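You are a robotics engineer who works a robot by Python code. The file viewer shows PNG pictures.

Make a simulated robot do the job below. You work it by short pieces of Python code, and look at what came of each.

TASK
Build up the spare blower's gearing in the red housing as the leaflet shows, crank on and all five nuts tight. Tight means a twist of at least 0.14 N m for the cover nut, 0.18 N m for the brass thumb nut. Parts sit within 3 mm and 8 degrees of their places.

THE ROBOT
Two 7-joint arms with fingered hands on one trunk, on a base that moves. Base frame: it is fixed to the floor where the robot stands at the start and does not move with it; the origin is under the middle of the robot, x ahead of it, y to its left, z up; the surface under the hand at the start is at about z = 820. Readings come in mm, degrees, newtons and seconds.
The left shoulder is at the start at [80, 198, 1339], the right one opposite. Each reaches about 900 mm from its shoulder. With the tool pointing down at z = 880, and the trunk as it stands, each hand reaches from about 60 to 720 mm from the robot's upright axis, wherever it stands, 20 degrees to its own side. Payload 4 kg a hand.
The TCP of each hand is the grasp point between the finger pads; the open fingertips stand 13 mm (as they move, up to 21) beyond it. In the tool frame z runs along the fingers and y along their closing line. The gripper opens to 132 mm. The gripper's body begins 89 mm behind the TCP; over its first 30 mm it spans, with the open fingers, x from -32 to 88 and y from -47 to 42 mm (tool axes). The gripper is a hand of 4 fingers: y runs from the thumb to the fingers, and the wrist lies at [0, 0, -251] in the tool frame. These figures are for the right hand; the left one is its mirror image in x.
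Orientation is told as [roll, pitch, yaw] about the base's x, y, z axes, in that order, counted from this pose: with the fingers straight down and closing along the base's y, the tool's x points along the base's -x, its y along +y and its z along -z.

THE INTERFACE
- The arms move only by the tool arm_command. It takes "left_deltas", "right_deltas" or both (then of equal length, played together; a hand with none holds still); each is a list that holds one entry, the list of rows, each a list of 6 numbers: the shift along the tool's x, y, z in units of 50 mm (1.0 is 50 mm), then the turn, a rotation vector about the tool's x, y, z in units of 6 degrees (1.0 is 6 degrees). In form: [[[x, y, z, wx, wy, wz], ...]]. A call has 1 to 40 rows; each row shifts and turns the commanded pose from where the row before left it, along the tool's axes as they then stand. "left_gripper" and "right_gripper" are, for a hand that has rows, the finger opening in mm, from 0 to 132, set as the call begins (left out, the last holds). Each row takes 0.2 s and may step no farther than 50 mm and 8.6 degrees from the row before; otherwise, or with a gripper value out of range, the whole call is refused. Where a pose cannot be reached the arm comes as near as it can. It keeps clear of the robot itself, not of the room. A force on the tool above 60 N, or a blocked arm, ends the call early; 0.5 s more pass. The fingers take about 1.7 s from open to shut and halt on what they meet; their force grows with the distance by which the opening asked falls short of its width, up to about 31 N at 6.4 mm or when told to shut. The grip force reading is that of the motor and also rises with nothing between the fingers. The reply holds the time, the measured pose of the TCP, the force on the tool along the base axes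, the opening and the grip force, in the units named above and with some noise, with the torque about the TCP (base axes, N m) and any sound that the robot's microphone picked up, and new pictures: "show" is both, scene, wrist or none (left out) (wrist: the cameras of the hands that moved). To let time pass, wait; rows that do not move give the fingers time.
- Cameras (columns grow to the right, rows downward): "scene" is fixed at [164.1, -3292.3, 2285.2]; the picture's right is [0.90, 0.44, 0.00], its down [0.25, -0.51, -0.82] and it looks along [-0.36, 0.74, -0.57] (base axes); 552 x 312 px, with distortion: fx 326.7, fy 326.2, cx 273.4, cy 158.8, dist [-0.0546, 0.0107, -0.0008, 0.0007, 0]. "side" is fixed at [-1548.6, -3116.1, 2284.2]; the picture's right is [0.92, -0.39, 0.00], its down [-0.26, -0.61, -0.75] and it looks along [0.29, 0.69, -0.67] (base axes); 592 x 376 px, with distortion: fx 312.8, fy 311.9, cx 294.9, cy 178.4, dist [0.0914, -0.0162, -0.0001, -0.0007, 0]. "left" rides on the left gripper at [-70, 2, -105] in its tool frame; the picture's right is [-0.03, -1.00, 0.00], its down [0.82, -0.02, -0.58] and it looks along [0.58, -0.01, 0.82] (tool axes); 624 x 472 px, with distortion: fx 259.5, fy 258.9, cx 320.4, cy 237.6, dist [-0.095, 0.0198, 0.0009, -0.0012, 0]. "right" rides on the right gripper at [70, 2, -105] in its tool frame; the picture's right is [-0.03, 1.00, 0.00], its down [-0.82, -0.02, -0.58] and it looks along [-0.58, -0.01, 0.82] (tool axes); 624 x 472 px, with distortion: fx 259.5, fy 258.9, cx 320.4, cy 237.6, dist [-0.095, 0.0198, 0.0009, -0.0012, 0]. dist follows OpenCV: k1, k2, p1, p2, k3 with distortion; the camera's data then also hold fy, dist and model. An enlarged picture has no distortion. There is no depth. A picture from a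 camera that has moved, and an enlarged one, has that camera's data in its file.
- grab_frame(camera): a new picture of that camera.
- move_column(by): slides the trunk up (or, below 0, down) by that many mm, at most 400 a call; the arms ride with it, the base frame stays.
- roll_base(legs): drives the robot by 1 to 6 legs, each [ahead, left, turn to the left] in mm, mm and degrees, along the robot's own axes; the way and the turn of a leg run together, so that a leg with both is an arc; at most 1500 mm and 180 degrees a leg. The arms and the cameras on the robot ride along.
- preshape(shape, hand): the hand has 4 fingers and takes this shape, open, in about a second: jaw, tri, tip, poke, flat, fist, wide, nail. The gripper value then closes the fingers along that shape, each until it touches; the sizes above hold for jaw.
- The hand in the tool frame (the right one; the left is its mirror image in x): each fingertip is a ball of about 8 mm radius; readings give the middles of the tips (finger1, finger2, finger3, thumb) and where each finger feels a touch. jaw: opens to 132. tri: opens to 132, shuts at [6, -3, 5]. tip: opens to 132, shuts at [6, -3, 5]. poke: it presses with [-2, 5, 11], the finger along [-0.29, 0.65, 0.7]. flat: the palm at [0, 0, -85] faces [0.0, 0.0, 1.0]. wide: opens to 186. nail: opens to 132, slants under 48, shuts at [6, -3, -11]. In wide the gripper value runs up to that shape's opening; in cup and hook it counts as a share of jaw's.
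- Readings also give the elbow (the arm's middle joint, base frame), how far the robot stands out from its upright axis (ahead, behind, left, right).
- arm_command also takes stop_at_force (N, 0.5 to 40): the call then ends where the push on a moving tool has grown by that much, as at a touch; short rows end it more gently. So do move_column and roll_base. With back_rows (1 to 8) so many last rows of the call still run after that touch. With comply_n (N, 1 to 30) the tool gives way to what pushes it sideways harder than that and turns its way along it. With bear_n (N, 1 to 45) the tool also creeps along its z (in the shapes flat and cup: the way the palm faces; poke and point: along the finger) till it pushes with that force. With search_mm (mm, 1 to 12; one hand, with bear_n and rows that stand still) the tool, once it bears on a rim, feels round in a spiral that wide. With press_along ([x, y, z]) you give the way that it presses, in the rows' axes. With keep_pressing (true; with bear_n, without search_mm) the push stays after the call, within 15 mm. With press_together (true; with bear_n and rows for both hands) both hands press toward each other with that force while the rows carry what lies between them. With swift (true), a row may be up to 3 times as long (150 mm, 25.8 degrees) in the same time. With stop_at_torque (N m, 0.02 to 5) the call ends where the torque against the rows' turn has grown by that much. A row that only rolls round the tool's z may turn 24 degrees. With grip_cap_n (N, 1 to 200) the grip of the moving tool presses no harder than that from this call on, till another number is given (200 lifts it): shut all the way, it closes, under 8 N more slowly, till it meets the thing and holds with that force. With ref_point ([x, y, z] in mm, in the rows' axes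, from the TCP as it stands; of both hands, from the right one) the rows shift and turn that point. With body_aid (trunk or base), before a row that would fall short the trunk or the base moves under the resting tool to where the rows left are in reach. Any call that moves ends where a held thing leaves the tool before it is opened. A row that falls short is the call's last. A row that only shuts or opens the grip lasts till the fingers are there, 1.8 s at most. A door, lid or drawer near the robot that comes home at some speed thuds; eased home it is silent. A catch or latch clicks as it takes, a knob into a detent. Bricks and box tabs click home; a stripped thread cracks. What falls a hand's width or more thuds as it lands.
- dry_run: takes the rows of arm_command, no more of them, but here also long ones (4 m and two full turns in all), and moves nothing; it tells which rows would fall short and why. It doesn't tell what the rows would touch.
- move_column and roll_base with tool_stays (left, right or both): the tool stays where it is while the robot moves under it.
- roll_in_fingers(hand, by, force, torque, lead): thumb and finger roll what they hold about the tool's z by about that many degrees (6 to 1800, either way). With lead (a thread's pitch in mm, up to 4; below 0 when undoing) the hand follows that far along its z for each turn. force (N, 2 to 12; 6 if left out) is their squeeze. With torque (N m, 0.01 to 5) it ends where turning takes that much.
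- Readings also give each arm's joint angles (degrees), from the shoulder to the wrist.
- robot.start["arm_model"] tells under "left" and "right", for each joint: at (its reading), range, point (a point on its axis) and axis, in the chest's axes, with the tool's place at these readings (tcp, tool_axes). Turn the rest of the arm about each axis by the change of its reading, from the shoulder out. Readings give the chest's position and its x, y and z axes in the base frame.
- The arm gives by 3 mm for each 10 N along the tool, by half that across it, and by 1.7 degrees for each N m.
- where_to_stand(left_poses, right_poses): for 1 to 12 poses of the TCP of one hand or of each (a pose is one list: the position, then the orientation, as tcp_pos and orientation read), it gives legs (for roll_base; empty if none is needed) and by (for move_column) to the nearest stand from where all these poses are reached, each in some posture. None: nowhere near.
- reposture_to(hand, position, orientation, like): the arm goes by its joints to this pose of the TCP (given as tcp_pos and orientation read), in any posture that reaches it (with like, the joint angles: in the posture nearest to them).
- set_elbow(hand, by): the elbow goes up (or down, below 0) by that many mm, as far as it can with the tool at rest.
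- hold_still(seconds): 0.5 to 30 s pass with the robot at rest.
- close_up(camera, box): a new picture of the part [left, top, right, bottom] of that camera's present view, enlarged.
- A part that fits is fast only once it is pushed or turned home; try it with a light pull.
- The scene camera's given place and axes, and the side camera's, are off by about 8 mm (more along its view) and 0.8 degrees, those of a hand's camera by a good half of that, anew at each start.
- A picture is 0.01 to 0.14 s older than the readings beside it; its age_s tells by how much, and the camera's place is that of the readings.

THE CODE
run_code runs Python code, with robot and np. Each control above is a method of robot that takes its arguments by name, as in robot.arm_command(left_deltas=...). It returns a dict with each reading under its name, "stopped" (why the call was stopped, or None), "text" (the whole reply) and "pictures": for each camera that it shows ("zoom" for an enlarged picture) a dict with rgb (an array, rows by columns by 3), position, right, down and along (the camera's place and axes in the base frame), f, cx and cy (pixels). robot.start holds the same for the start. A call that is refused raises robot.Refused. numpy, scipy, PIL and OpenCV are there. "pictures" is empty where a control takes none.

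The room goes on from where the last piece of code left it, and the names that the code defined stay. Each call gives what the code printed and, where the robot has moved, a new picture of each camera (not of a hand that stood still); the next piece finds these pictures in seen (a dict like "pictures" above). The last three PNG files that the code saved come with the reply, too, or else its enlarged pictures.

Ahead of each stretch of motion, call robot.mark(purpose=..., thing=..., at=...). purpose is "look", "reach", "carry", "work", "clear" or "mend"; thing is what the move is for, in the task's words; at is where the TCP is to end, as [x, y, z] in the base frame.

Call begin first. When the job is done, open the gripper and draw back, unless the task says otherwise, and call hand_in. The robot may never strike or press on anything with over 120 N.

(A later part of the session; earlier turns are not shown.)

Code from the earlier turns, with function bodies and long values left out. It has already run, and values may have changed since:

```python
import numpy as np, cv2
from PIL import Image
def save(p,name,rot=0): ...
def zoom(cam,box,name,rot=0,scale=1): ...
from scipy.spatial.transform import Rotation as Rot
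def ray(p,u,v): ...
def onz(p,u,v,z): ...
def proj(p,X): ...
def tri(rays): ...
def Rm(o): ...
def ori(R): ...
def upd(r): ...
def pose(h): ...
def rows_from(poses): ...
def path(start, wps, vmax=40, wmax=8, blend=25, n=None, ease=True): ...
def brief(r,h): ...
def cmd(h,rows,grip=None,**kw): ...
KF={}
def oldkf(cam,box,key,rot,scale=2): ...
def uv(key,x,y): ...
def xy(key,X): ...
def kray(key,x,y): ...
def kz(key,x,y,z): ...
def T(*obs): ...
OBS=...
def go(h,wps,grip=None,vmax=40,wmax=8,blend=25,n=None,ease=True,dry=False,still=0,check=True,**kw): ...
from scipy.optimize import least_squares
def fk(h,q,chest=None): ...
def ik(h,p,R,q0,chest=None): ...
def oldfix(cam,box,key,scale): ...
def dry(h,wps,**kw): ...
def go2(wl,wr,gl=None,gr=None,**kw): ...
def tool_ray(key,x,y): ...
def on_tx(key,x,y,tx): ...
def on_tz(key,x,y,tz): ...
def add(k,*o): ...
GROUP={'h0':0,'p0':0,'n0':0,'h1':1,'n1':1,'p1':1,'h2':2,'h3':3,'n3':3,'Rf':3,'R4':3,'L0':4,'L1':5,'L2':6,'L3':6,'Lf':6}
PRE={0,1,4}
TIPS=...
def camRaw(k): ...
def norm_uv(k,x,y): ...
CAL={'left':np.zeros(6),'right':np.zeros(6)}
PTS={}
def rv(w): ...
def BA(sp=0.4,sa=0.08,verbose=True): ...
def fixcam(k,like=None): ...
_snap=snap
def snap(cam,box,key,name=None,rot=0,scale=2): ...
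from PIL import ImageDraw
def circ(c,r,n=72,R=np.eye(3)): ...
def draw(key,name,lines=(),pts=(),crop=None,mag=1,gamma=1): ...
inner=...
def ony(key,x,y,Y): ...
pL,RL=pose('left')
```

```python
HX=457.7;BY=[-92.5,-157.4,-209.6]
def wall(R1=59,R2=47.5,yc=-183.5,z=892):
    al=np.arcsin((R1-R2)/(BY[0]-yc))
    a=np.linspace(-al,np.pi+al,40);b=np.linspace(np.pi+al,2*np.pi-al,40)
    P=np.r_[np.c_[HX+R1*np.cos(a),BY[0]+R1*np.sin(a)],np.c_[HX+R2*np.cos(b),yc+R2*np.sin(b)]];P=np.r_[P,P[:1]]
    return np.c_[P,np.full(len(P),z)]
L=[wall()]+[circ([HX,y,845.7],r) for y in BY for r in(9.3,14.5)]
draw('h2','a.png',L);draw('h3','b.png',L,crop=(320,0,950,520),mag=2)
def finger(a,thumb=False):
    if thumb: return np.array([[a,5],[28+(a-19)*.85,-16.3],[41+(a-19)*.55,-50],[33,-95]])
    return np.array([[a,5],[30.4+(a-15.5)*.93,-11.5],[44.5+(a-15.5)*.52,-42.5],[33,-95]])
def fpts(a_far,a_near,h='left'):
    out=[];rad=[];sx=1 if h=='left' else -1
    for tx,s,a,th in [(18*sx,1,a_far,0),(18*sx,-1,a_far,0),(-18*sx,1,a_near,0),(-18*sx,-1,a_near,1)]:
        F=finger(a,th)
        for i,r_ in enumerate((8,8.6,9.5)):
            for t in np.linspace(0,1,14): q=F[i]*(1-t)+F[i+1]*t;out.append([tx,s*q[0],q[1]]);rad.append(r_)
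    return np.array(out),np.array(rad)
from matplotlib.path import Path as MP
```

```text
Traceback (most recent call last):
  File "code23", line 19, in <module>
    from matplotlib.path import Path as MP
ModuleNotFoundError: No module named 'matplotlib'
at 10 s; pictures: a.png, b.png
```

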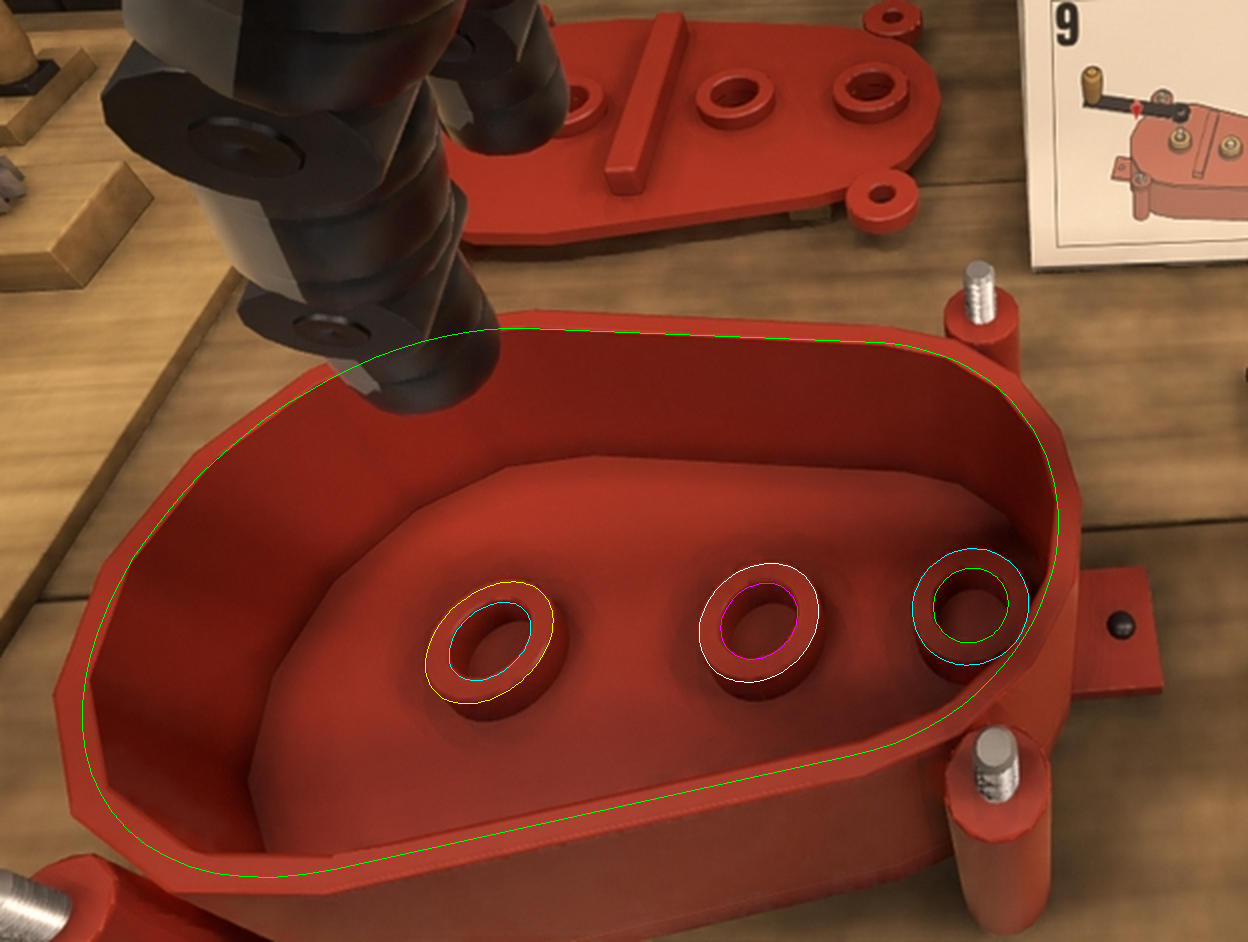

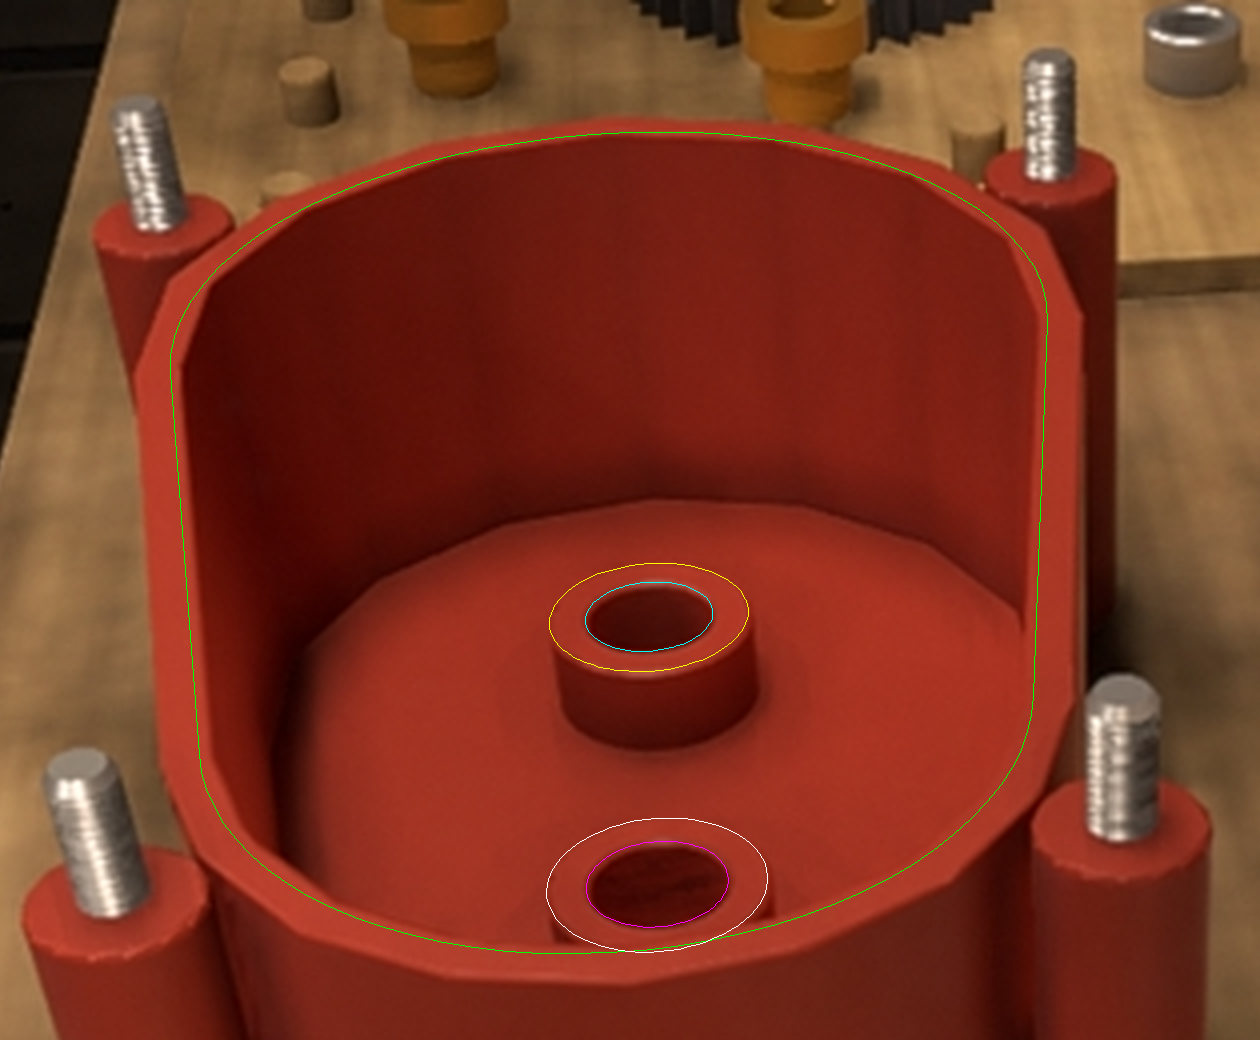

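```python
W=wall(57.2,46.2,-184,891.5)[:-1,:2]
E=np.roll(W,-1,0)-W;Nn=np.c_[E[:,1],-E[:,0]];keep=np.linalg.norm(Nn,axis=1)>1e-6;Nn=Nn[keep]/np.linalg.norm(Nn[keep],axis=1)[:,None];Dn=(W[keep]*Nn).sum(1)
def wall_clear(P,rad):
    s=(P[:,:2]@Nn.T-Dn).max(1)   # <0 inside
    dh=np.maximum(np.abs(s-2.5)-2.5,0);dv=np.maximum(P[:,2]-891.5,0)
    return np.hypot(dh,dv)-rad
def lowest(by,theta,chord=0,pair='far',yaw=90,idle=8,a=None,phi=0):
    a=np.sqrt(20.2**2-chord**2) if a is None else a
    R=Rot.from_euler('z',phi,degrees=True).as_matrix()@Rot.from_euler('x',-theta,degrees=True).as_matrix()@Rm([0,0,yaw])
    Pt,rad=fpts(a,idle) if pair=='far' else fpts(idle,a)
    c=np.array([18 if pair=='far' else -18,0,5.])
    for z in np.arange(900,845,-.25):
        P=(Pt-c)@R.T+[HX,by+chord,z];cl=wall_clear(P,rad)
        if cl.min()<0: return z,int(cl.argmin())//42,int(cl.argmin())%42//14
    return z,-1,-1
for th in(0,10,15,20,25,30,35,45):
    print(th,'b3 far',[lowest(BY[2],th,c) for c in(0,4,8)],'idle open',lowest(BY[2],th,0,idle=21),'| near',[lowest(BY[2],th,c,'near',-90) for c in(0,4,8)],'| b2',lowest(BY[1],th),lowest(BY[1],th,idle=21))
print([ (ph,lowest(BY[2],20,0,phi=ph)) for ph in(-10,-5,5,10)])
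print('b1',lowest(BY[0],0,0,'near'),lowest(BY[0],0,0,'near',idle=22,a=22),lowest(BY[0],0,0,'far',idle=22,a=22))
```

```text
0 b3 far [(np.float64(884.5), 1, 0), (np.float64(881.5), 0, 1), (np.float64(876.25), 0, 1)] idle open (np.float64(884.5), 1, 0) | near [(np.float64(884.5), 2, 0), (np.float64(881.5), 2, 1), (np.float64(876.25), 2, 1)] | b2 (np.float64(860.25), 0, 1) (np.float64(860.25), 0, 1)
10 b3 far [(np.float64(882.75), 1, 0), (np.float64(880.0), 0, 1), (np.float64(872.75), 1, 1)] idle open (np.float64(882.75), 1, 0) | near [(np.float64(882.75), 2, 0), (np.float64(880.0), 2, 1), (np.float64(872.75), 2, 1)] | b2 (np.float64(859.0), 0, 1) (np.float64(859.0), 0, 1)
15 b3 far [(np.float64(882.25), 1, 1), (np.float64(879.25), 0, 1), (np.float64(871.25), 0, 1)] idle open (np.float64(882.25), 1, 1) | near [(np.float64(882.25), 2, 1), (np.float64(879.25), 2, 1), (np.float64(871.25), 2, 1)] | b2 (np.float64(858.5), 0, 1) (np.float64(859.75), 2, 2)
20 b3 far [(np.float64(882.0), 0, 1), (np.float64(878.25), 0, 1), (np.float64(870.0), 0, 1)] idle open (np.float64(882.0), 0, 1) | near [(np.float64(882.0), 2, 1), (np.float64(878.25), 2, 1), (np.float64(870.0), 2, 1)] | b2 (np.float64(858.75), 0, 1) (np.float64(863.5), 2, 2)
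25 b3 far [(np.float64(881.75), 1, 1), (np.float64(876.5), 1, 1), (np.float64(869.75), 0, 1)] idle open (np.float64(882.0), 2, 1) | near [(np.float64(881.75), 2, 1), (np.float64(876.5), 2, 1), (np.float64(869.75), 2, 1)] | b2 (np.float64(858.75), 0, 1) (np.float64(867.25), 2, 2)
30 b3 far [(np.float64(881.5), 0, 1), (np.float64(875.25), 0, 1), (np.float64(870.25), 1, 1)] idle open (np.float64(885.75), 2, 1) | near [(np.float64(881.5), 2, 1), (np.float64(875.25), 2, 1), (np.float64(870.25), 2, 1)] | b2 (np.float64(859.5), 0, 1) (np.float64(871.25), 2, 2)
35 b3 far [(np.float64(881.5), 0, 1), (np.float64(875.0), 0, 1), (np.float64(870.75), 0, 1)] idle open (np.float64(889.75), 2, 1) | near [(np.float64(881.5), 2, 1), (np.float64(875.0), 2, 1), (np.float64(870.75), 2, 1)] | b2 (np.float64(860.5), 0, 1) (np.float64(875.5), 2, 2)
45 b3 far [(np.float64(879.75), 0, 1), (np.float64(876.25), 0, 1), (np.float64(873.25), 0, 1)] idle open (np.float64(898.0), 2, 1) | near [(np.float64(879.75), 2, 1), (np.float64(876.25), 2, 1), (np.float64(873.25), 2, 1)] | b2 (np.float64(864.5), 0, 2) (np.float64(884.0), 2, 2)
[(-10, (np.float64(887.25), 1, 0)), (-5, (np.float64(884.25), 1, 0)), (5, (np.float64(884.25), 0, 0)), (10, (np.float64(887.25), 0, 0))]
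b1 (np.float64(845.25), -1, -1) (np.float64(854.25), 0, 1) (np.float64(881.0), 2, 1)
at 10 s; pictures: none, as the robot has not moved
```

```python
CT={}
for h,k in(('left','L3'),('right','Rf')):
    o,R=camRaw(k);c=CAL[h];o=o+R@c[:3];R=R@rv(c[3:]);p,Rt=KF[k]['tcp'];CT[h]=(Rt.T@(o-p),Rt.T@R);print(CT[h][0])
def true_from(key):
    p=KF[key];h=p['hand'];R=np.array([p[a] for a in('right','down','along')]).T;Rt=R@CT[h][1].T
    return np.array(p['position'])-Rt@CT[h][0],Rt
def truepose(h):
    p=dict(robot.grab_frame(camera=h)['pictures'][h]);p['hand']=h;p['rot']=0;p['scale']=1;KF['_']=p;fixcam('_');return true_from('_')
pose_read=pose
def cmdpose(h):
    return pose_read(h)
def go(h,wps,grip=None,vmax=40,wmax=8,blend=25,n=None,ease=True,dry=False,still=0,check=True,**kw):
    rows=rows_from(path(truepose(h),wps,vmax,wmax,blend,n,ease))+[[0.]*6]*still
    if dry or check:
        r=robot.dry_run(**{h+'_deltas':[rows]})
        if dry: print(len(rows),'rows;',r['text'].split('\n')[0]); return r
        if 'would fall short' in r['text']:
            print(r['text']); raise RuntimeError('would fall short')
    r=cmd(h,rows,grip,**kw);p,R=truepose(h);print('   true',p,ori(R),'tips',r[h+'_fingertips']);return r
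print(truepose('left')[0])
robot.mark(purpose='reach',thing='first brass bush',at=[421.5,141.2,850.5])
r=go('left',[([421.5,141.2,872],[0,0,90])],grip=18,still=1)
snap('left',[240,130,400,280],'L4','a.png',0)
```

```text
[ -72.75    2.63 -111.12]
[  71.97    2.87 -110.29]
[406.41 106.29 902.1 ]
t 11.4 stop: None | left [421.5, 140.1, 872.1] [0.0, -0.1, 89.9] F [-0.8, -0.3, 0.3] T [-0.01, -0.01, 0.02] w 12.7 gf 0.1
   > left joints allow a turn about the tool's z of: [140.0, -230.0]
   true [422.09 142.05 871.72] [-0.05 -0.08 89.89] tips [[-18.0, 4.5, 0.7], [18.6, 6.5, 0.5], [18.4, -7.1, 1.3], [-17.9, -9.4, 2.8]]
at 11 s; pictures: scene, left, side, a.png
```

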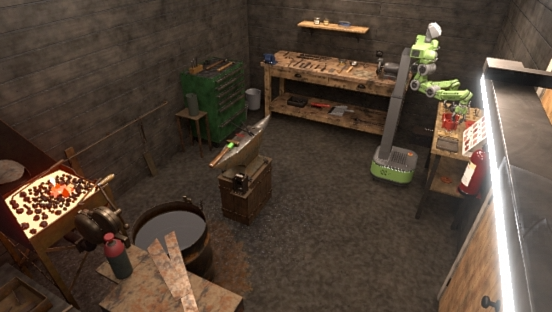

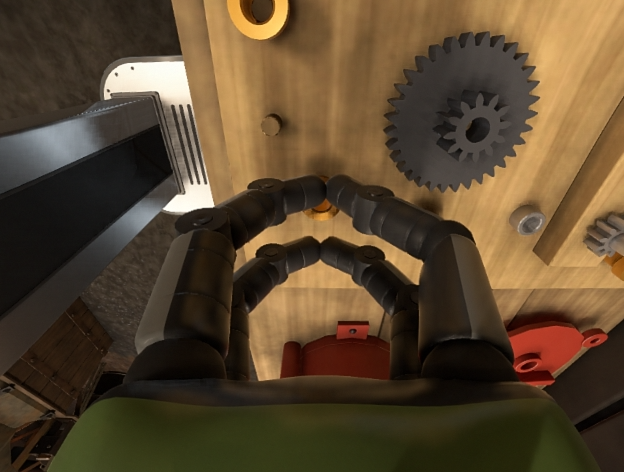

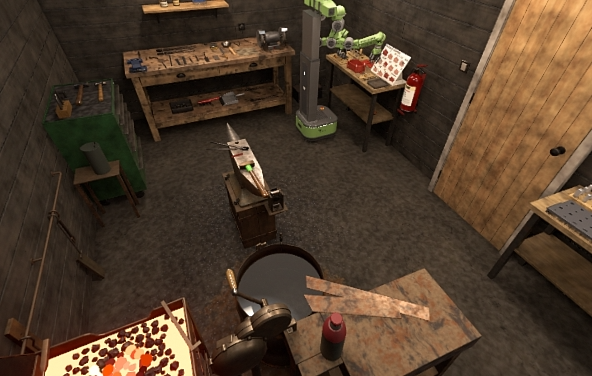

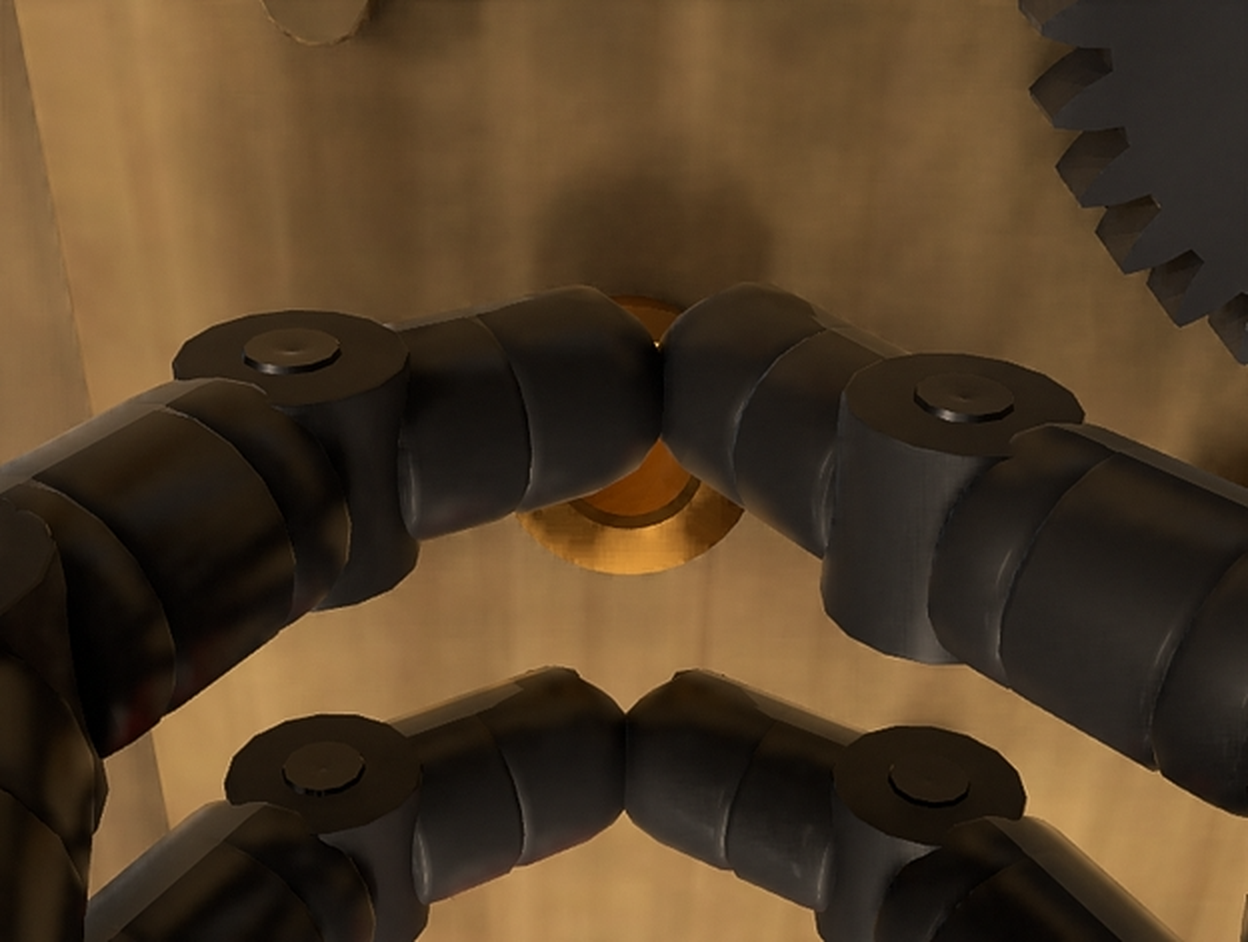

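```python
r=upd(robot.hold_still(seconds=0.6)); print(r['text'])
snap('left',[240,130,400,280],'L4','a.png',0)
```

```text
t: 12.0
left_tcp_pos: [421.5, 140.1, 872.1]
left_orientation: [0.0, -0.1, 89.9]
left_wrist_force: [0.1, 0.0, 1.4]
left_mean force: [0.07, -0.07, 0.08]
left_ft_torque: [0.01, 0.0, 0.01]
left_width: 17.2
left_finger_force: 0.0
left_shape: tip
left_fingertips: [[-18.3, 17.3, 4.9], [17.9, 16.9, 5.3], [17.9, -16.6, 4.6], [-18.2, -17.1, 5.2]]
left_joint angles: [-11.2, -37.5, 58.0, 88.6, 125.8, 140.2, -43.0]
left_elbow: [125.0, 201.3, 1058.0]
right_tcp_pos: [487.8, -396.9, 994.5]
right_orientation: [-0.1, -10.0, 84.9]
right_wrist_force: [-0.4, -0.1, -0.2]
right_mean force: [0.03, -0.14, 0.42]
right_ft_torque: [0.01, 0.0, 0.0]
right_width: 25.1
right_finger_force: 0.0
right_shape: jaw
right_fingertips: [[17.7, 21.2, 5.6], [-18.0, 21.3, 6.3], [-18.2, -20.0, 6.0], [18.2, -20.6, 4.7]]
right_joint angles: [35.1, -16.4, 92.5, 34.6, 124.3, 154.2, -91.5]
right_elbow: [237.1, -269.2, 1167.8]
trunk travel left (down, up): [-749.0, 91.0]
robot x, y, heading: [55.2, -0.3, -0.2]
stands out: [493.0, 275.0, 279.0, 513.0]
chest position: [56.9, -1.0, 1336.8]
chest axes: [[1.0, 0.0, -0.0013], [0.0, 1.0, 0.0007], [0.0013, -0.0007, 1.0]]
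at 12 s; pictures: scene, left, side, a.png
```

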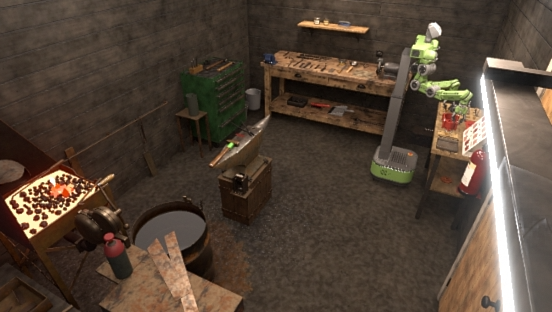

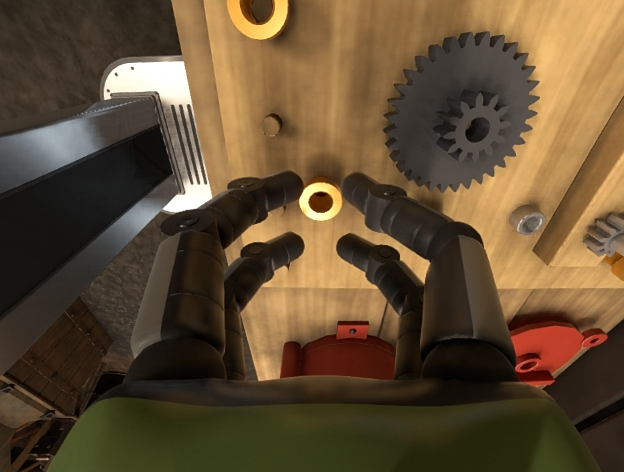

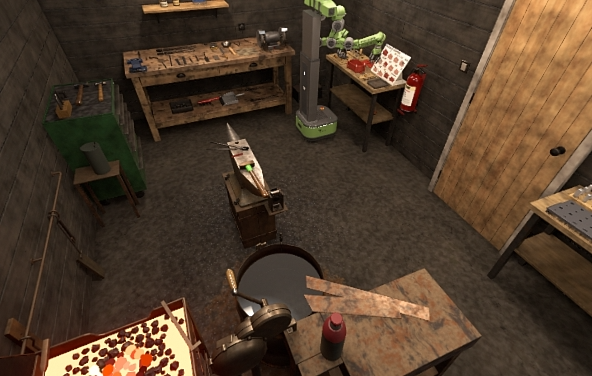

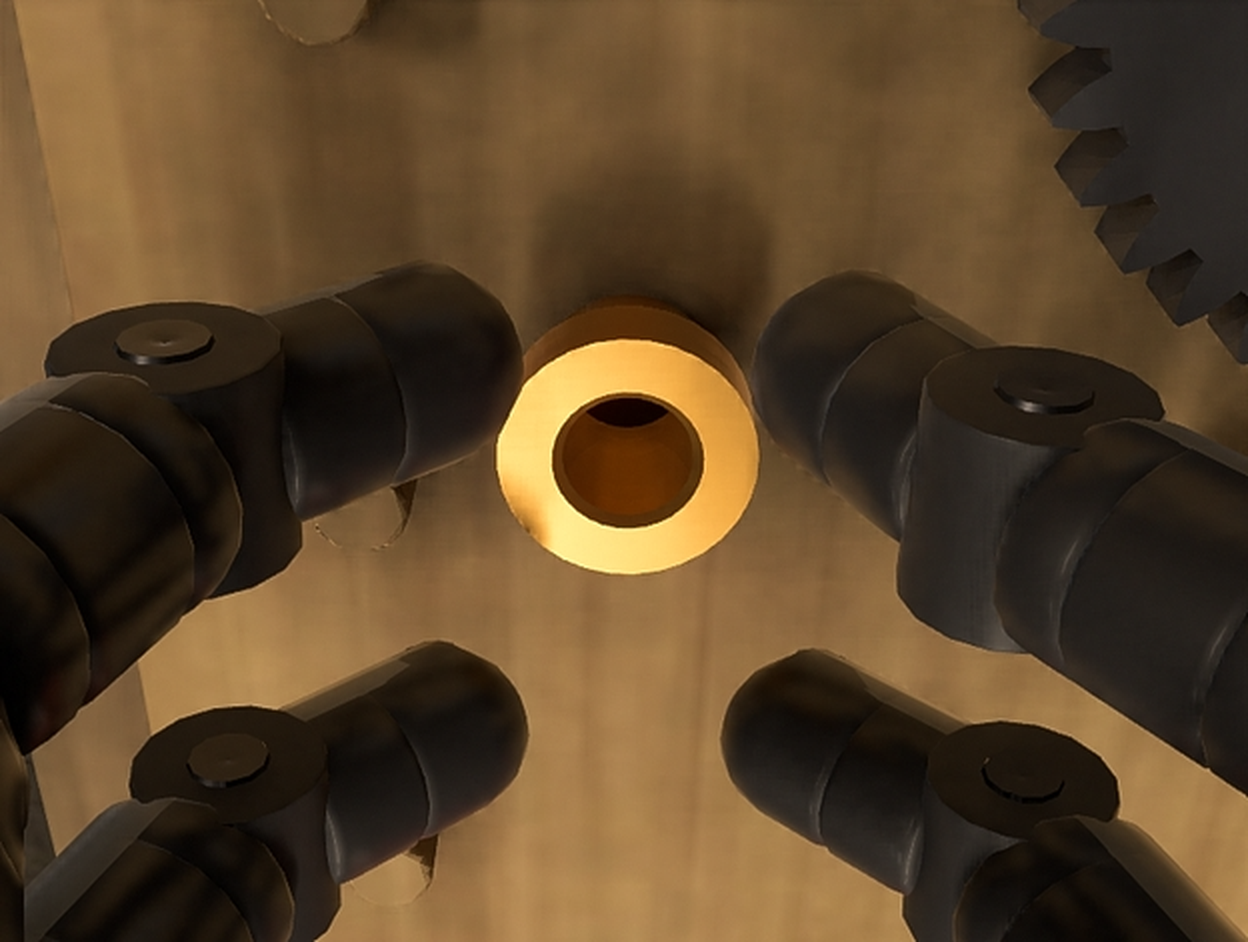

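```python
_snap2=snap
def snap(cam,box,key,name=None,rot=0,scale=2):
    p=_snap2(cam,box,key,name,rot,scale)
    if cam in('left','right'): p['tcp']=true_from(key)
    return p
KF['L4']['tcp']=true_from('L4')
print('bush',kz('L4',628,459,848),kz('L4',497,459,848),kz('L4',759,459,848),truepose('left')[0])
for n,u,tx in [('DIP',(165,341),-27),('tDIP',(1046,393),-27),('fDIP',(228,757),9),('fDIP',(1022,771),9)]: print(n,on_tx('L4',*u,tx))
snap('left',[100,150,530,400],'Lg','a.png',0)
snap('right',[110,150,540,400],'Rg','b.png',0)
snap('right',[330,330,400,390],'b2','c.png',180)
```

```text
bush [421.98 142.49 848.  ] [409.5  142.29 848.  ] [434.48 142.68 848.  ] [422.11 141.98 871.82]
DIP [-27.    32.47  -9.95]
tDIP [-27.   -26.49 -15.66]
fDIP [  9.    32.65 -10.34]
fDIP [  9.   -31.99 -10.8 ]
at 12 s; pictures: a.png, b.png, c.png
```

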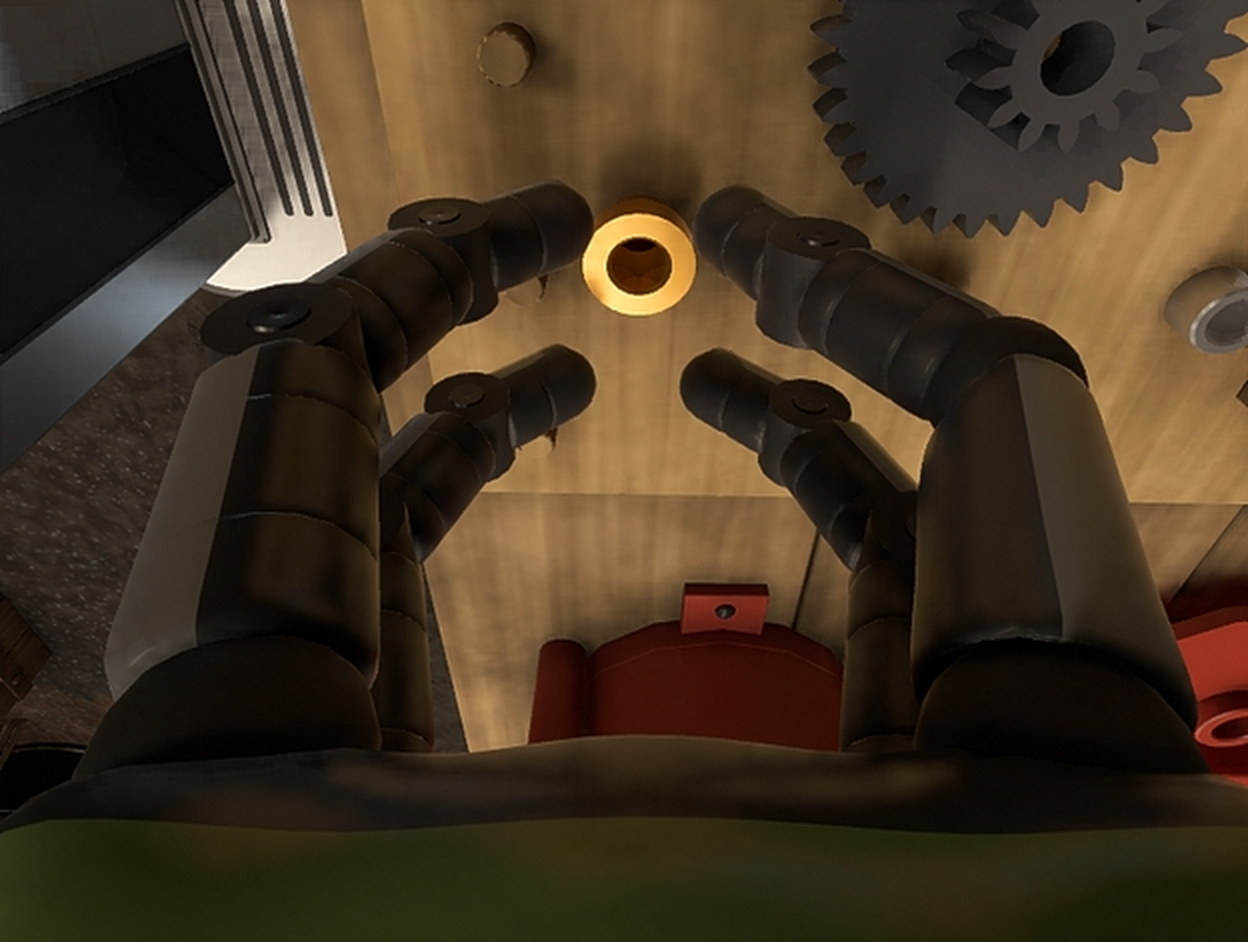

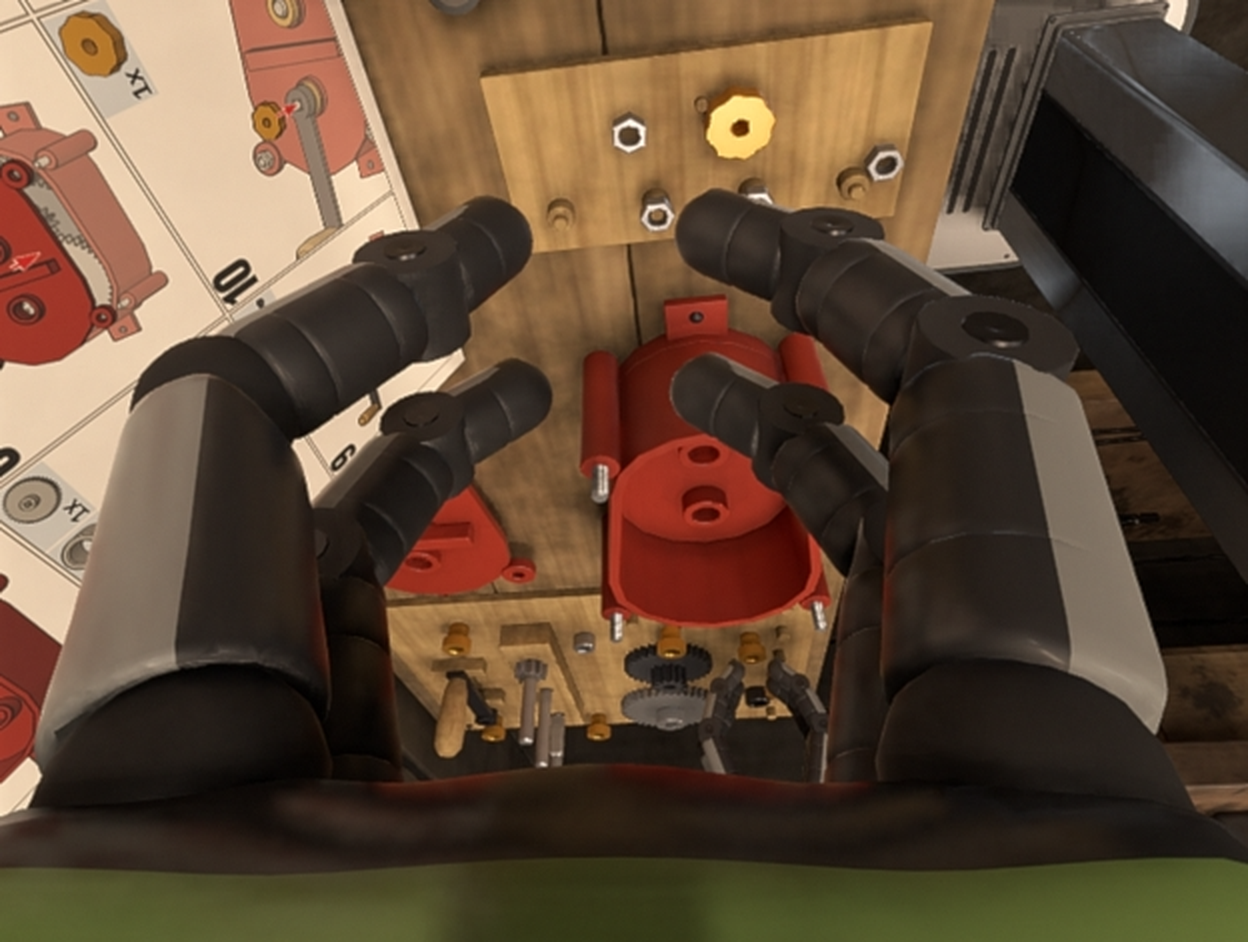

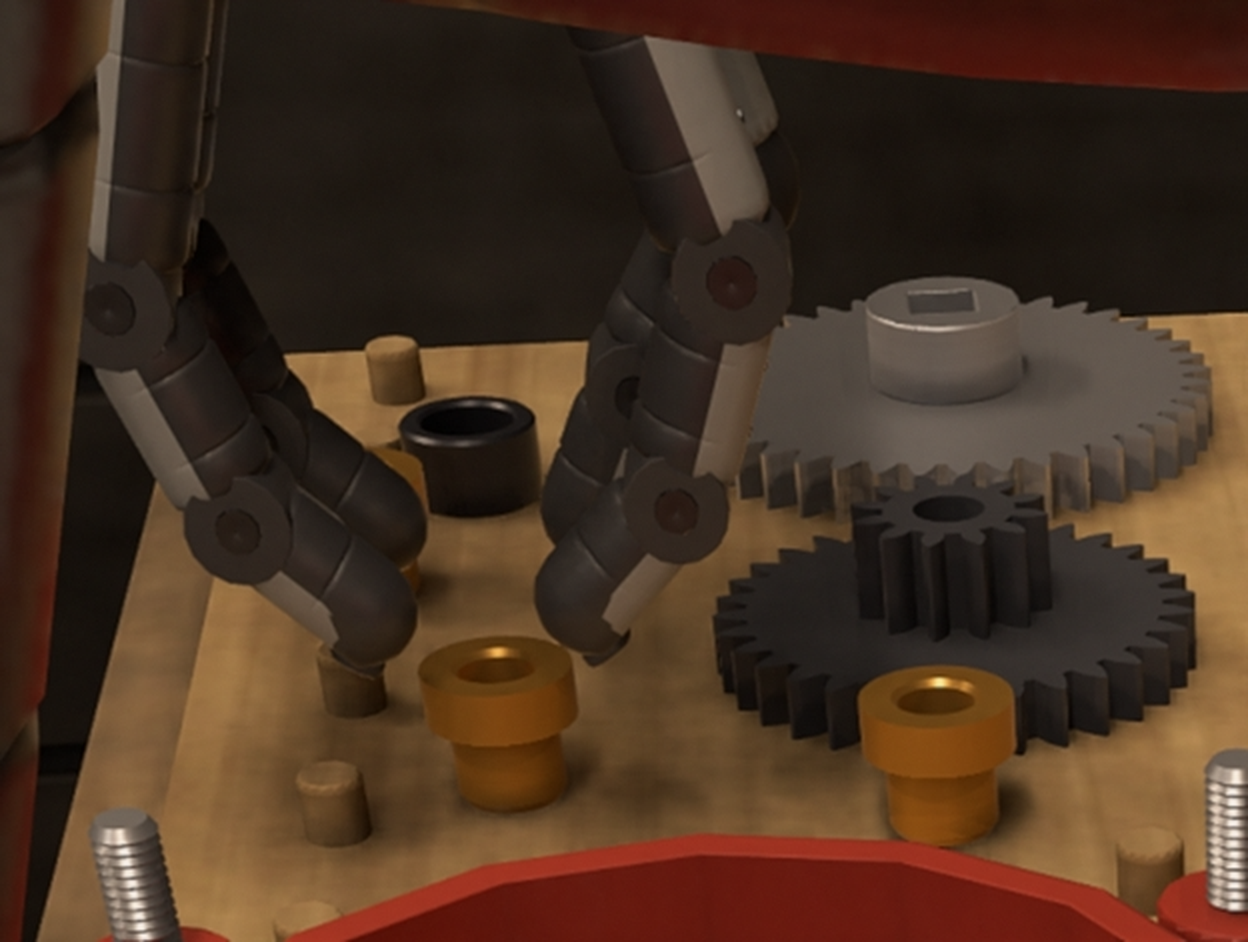

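```python
r=go('left',[([422.0,142.4,850.5],[0,0,90])],vmax=15)
r=cmd('left',[[0.]*6],grip=0,grip_cap_n=10); print(r['left_fingertips'])
snap('left',[240,160,400,290],'L5','a.png',0)
snap('right',[330,330,400,390],'b2','c.png',180)
```

```text
t 12.8 stop: None | left [420.7, 140.7, 850.6] [0.1, -0.1, 89.9] F [0.3, 0.8, -0.4] T [0.03, 0.0, 0.03] w 17.3 gf 0.1
   > left joints allow a turn about the tool's z of: [140.0, -230.0]
   true [421.3  142.48 849.47] [ 0.12 -0.2  89.91] tips [[-18.3, 17.3, 4.9], [17.9, 16.9, 5.3], [17.9, -16.6, 4.6], [-18.2, -17.1, 5.2]]
t 14.2 stop: None | left [420.6, 140.8, 850.7] [0.0, -0.1, 89.9] F [0.6, -0.2, 0.0] T [-0.01, -0.01, -0.01] w 0.1 gf 9.6
   > left joints allow a turn about the tool's z of: [140.0, -230.0]
[[-17.7, 5.8, 4.6], [18.4, 5.8, 5.0], [17.9, -4.5, 5.1], [-19.1, -5.0, 4.7]]
at 14 s; pictures: scene, left, side, a.png, c.png
```

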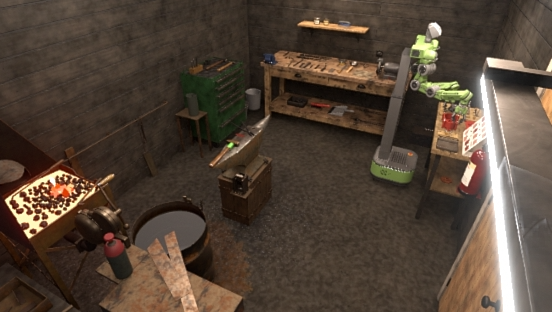

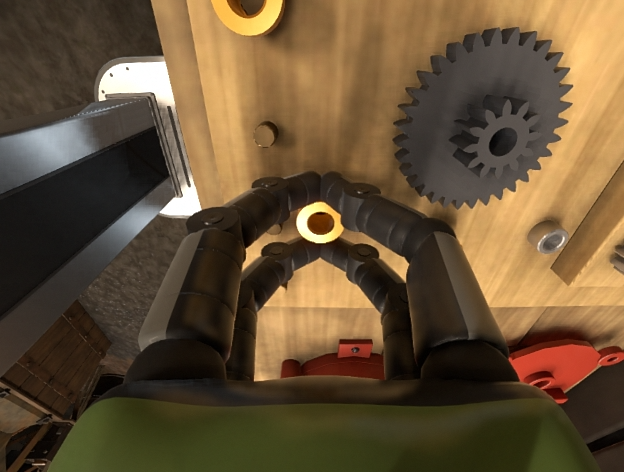

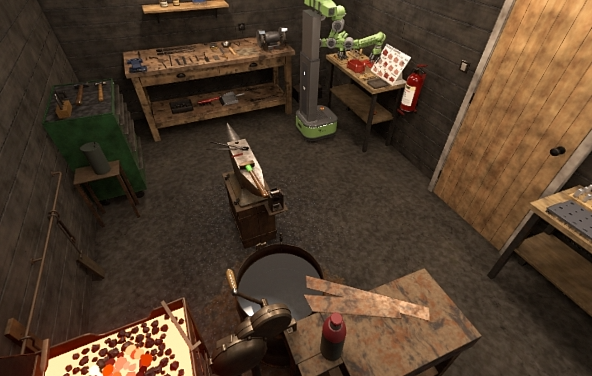

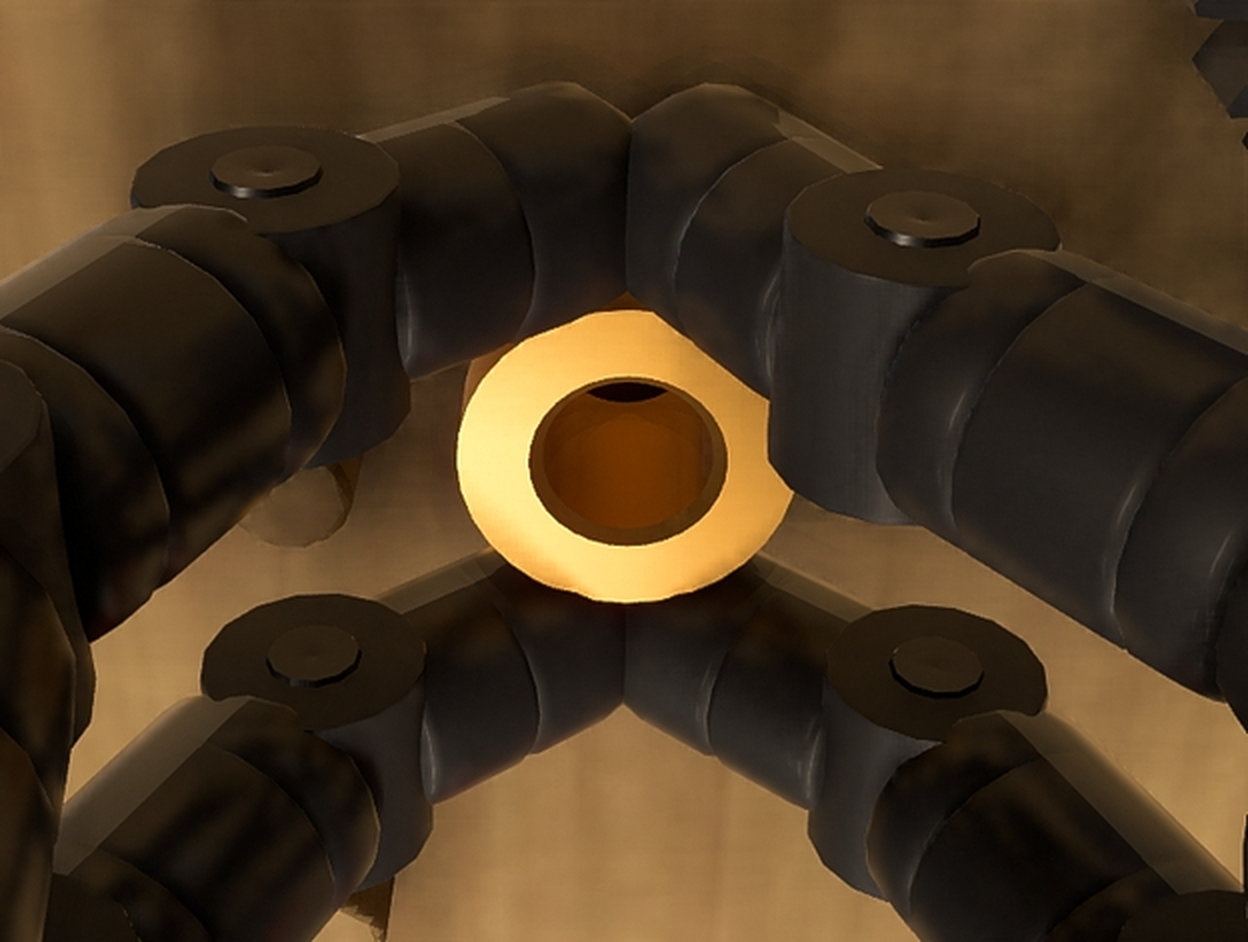

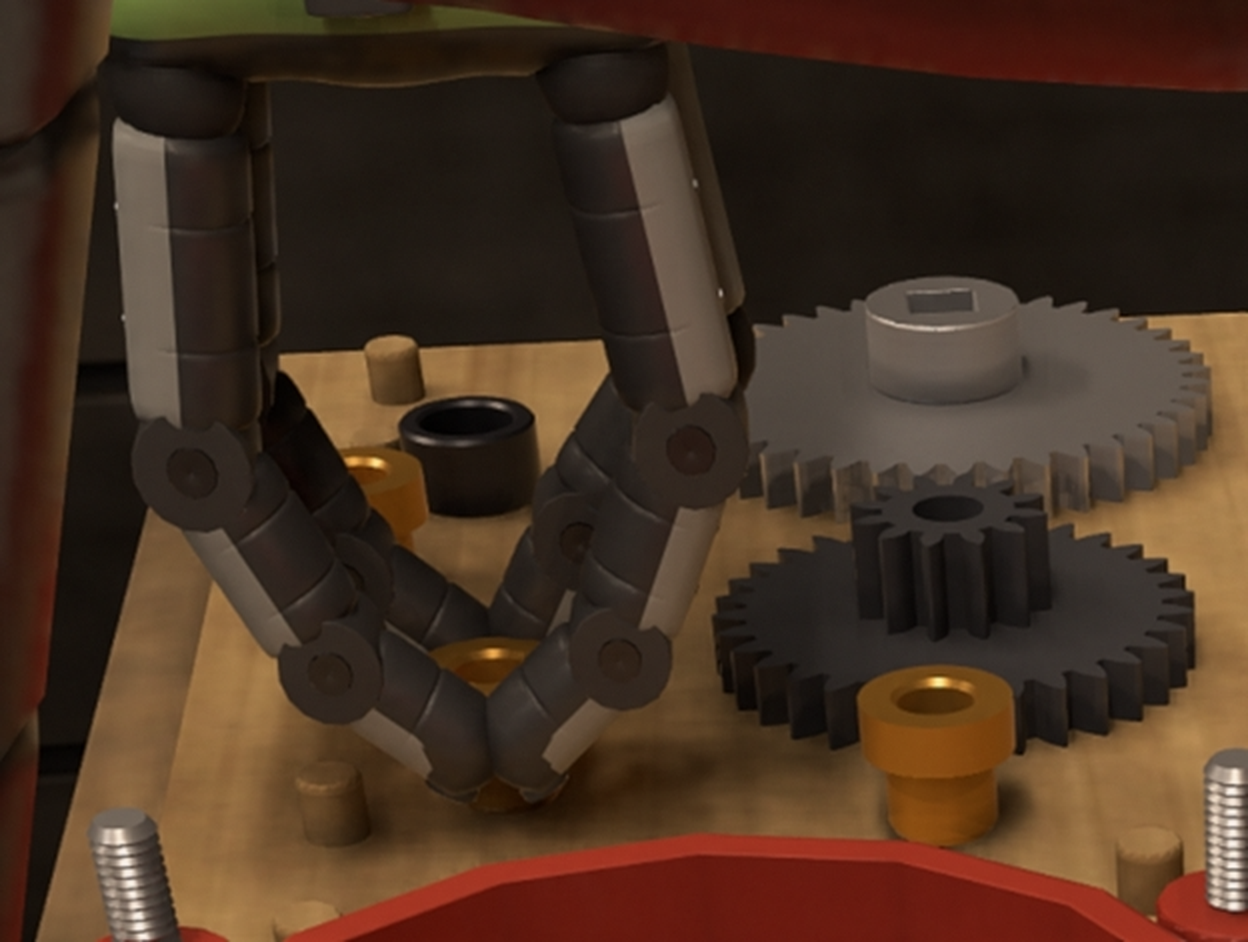

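```python
print(r['text'].split('right_tcp')[0])
_brief=brief
def brief(r,h):
    print('t',r.get('t'),'stop:',r['stopped'],'|',h,r[h+'_tcp_pos'],r[h+'_orientation'],'F',r[h+'_wrist_force'],'T',r[h+'_ft_torque'],'w',r[h+'_width'],'gf',r[h+'_finger_force'])
    known=('t:','trunk travel','robot x','stands out','chest ')+tuple(a+'_'+b for a in('left','right') for b in('tcp_pos','orientation','wrist_force','ft_torque','width','finger_force','shape','fingertips','joint','elbow'))
    for l in r['text'].split('\n'):
        if l.strip() and not l.startswith(known) and 'joints allow' not in l: print('   >',l)
robot.mark(purpose='carry',thing='first brass bush',at=[HX,BY[0],857])
r=go('left',[([421.3,142.4,865],None)],vmax=15)
snap('left',[240,160,400,290],'L5','a.png',0)
snap('right',[330,330,400,390],'b2','c.png',180)
```

```text
t: 14.2
left_tcp_pos: [420.6, 140.8, 850.7]
left_orientation: [0.0, -0.1, 89.9]
left_wrist_force: [0.6, -0.2, 0.0]
left_mean force: [0.02, 0.2, 0.02]
left_ft_torque: [-0.01, -0.01, -0.01]
left_width: 0.1
left_finger_force: 9.6
left_shape: tip
left_fingertips: [[-17.7, 5.8, 4.6], [18.4, 5.8, 5.0], [17.9, -4.5, 5.1], [-19.1, -5.0, 4.7]]
left_joint angles: [-11.2, -35.7, 53.2, 89.0, 129.3, 135.4, -39.5]
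left_elbow: [125.0, 198.6, 1048.7]

t 15.1 stop: None | left [421.8, 140.1, 865.8] [0.0, -0.1, 89.9] F [0.7, 0.5, -0.3] T [-0.06, -0.03, -0.02] w 0.1 gf 10.1
   true [421.82 140.03 864.07] [ 0.04 -0.12 89.98] tips [[-17.7, 5.8, 4.6], [18.4, 5.8, 5.0], [17.9, -4.5, 5.1], [-19.1, -5.0, 4.7]]
at 15 s; pictures: scene, left, side, a.png, c.png
```

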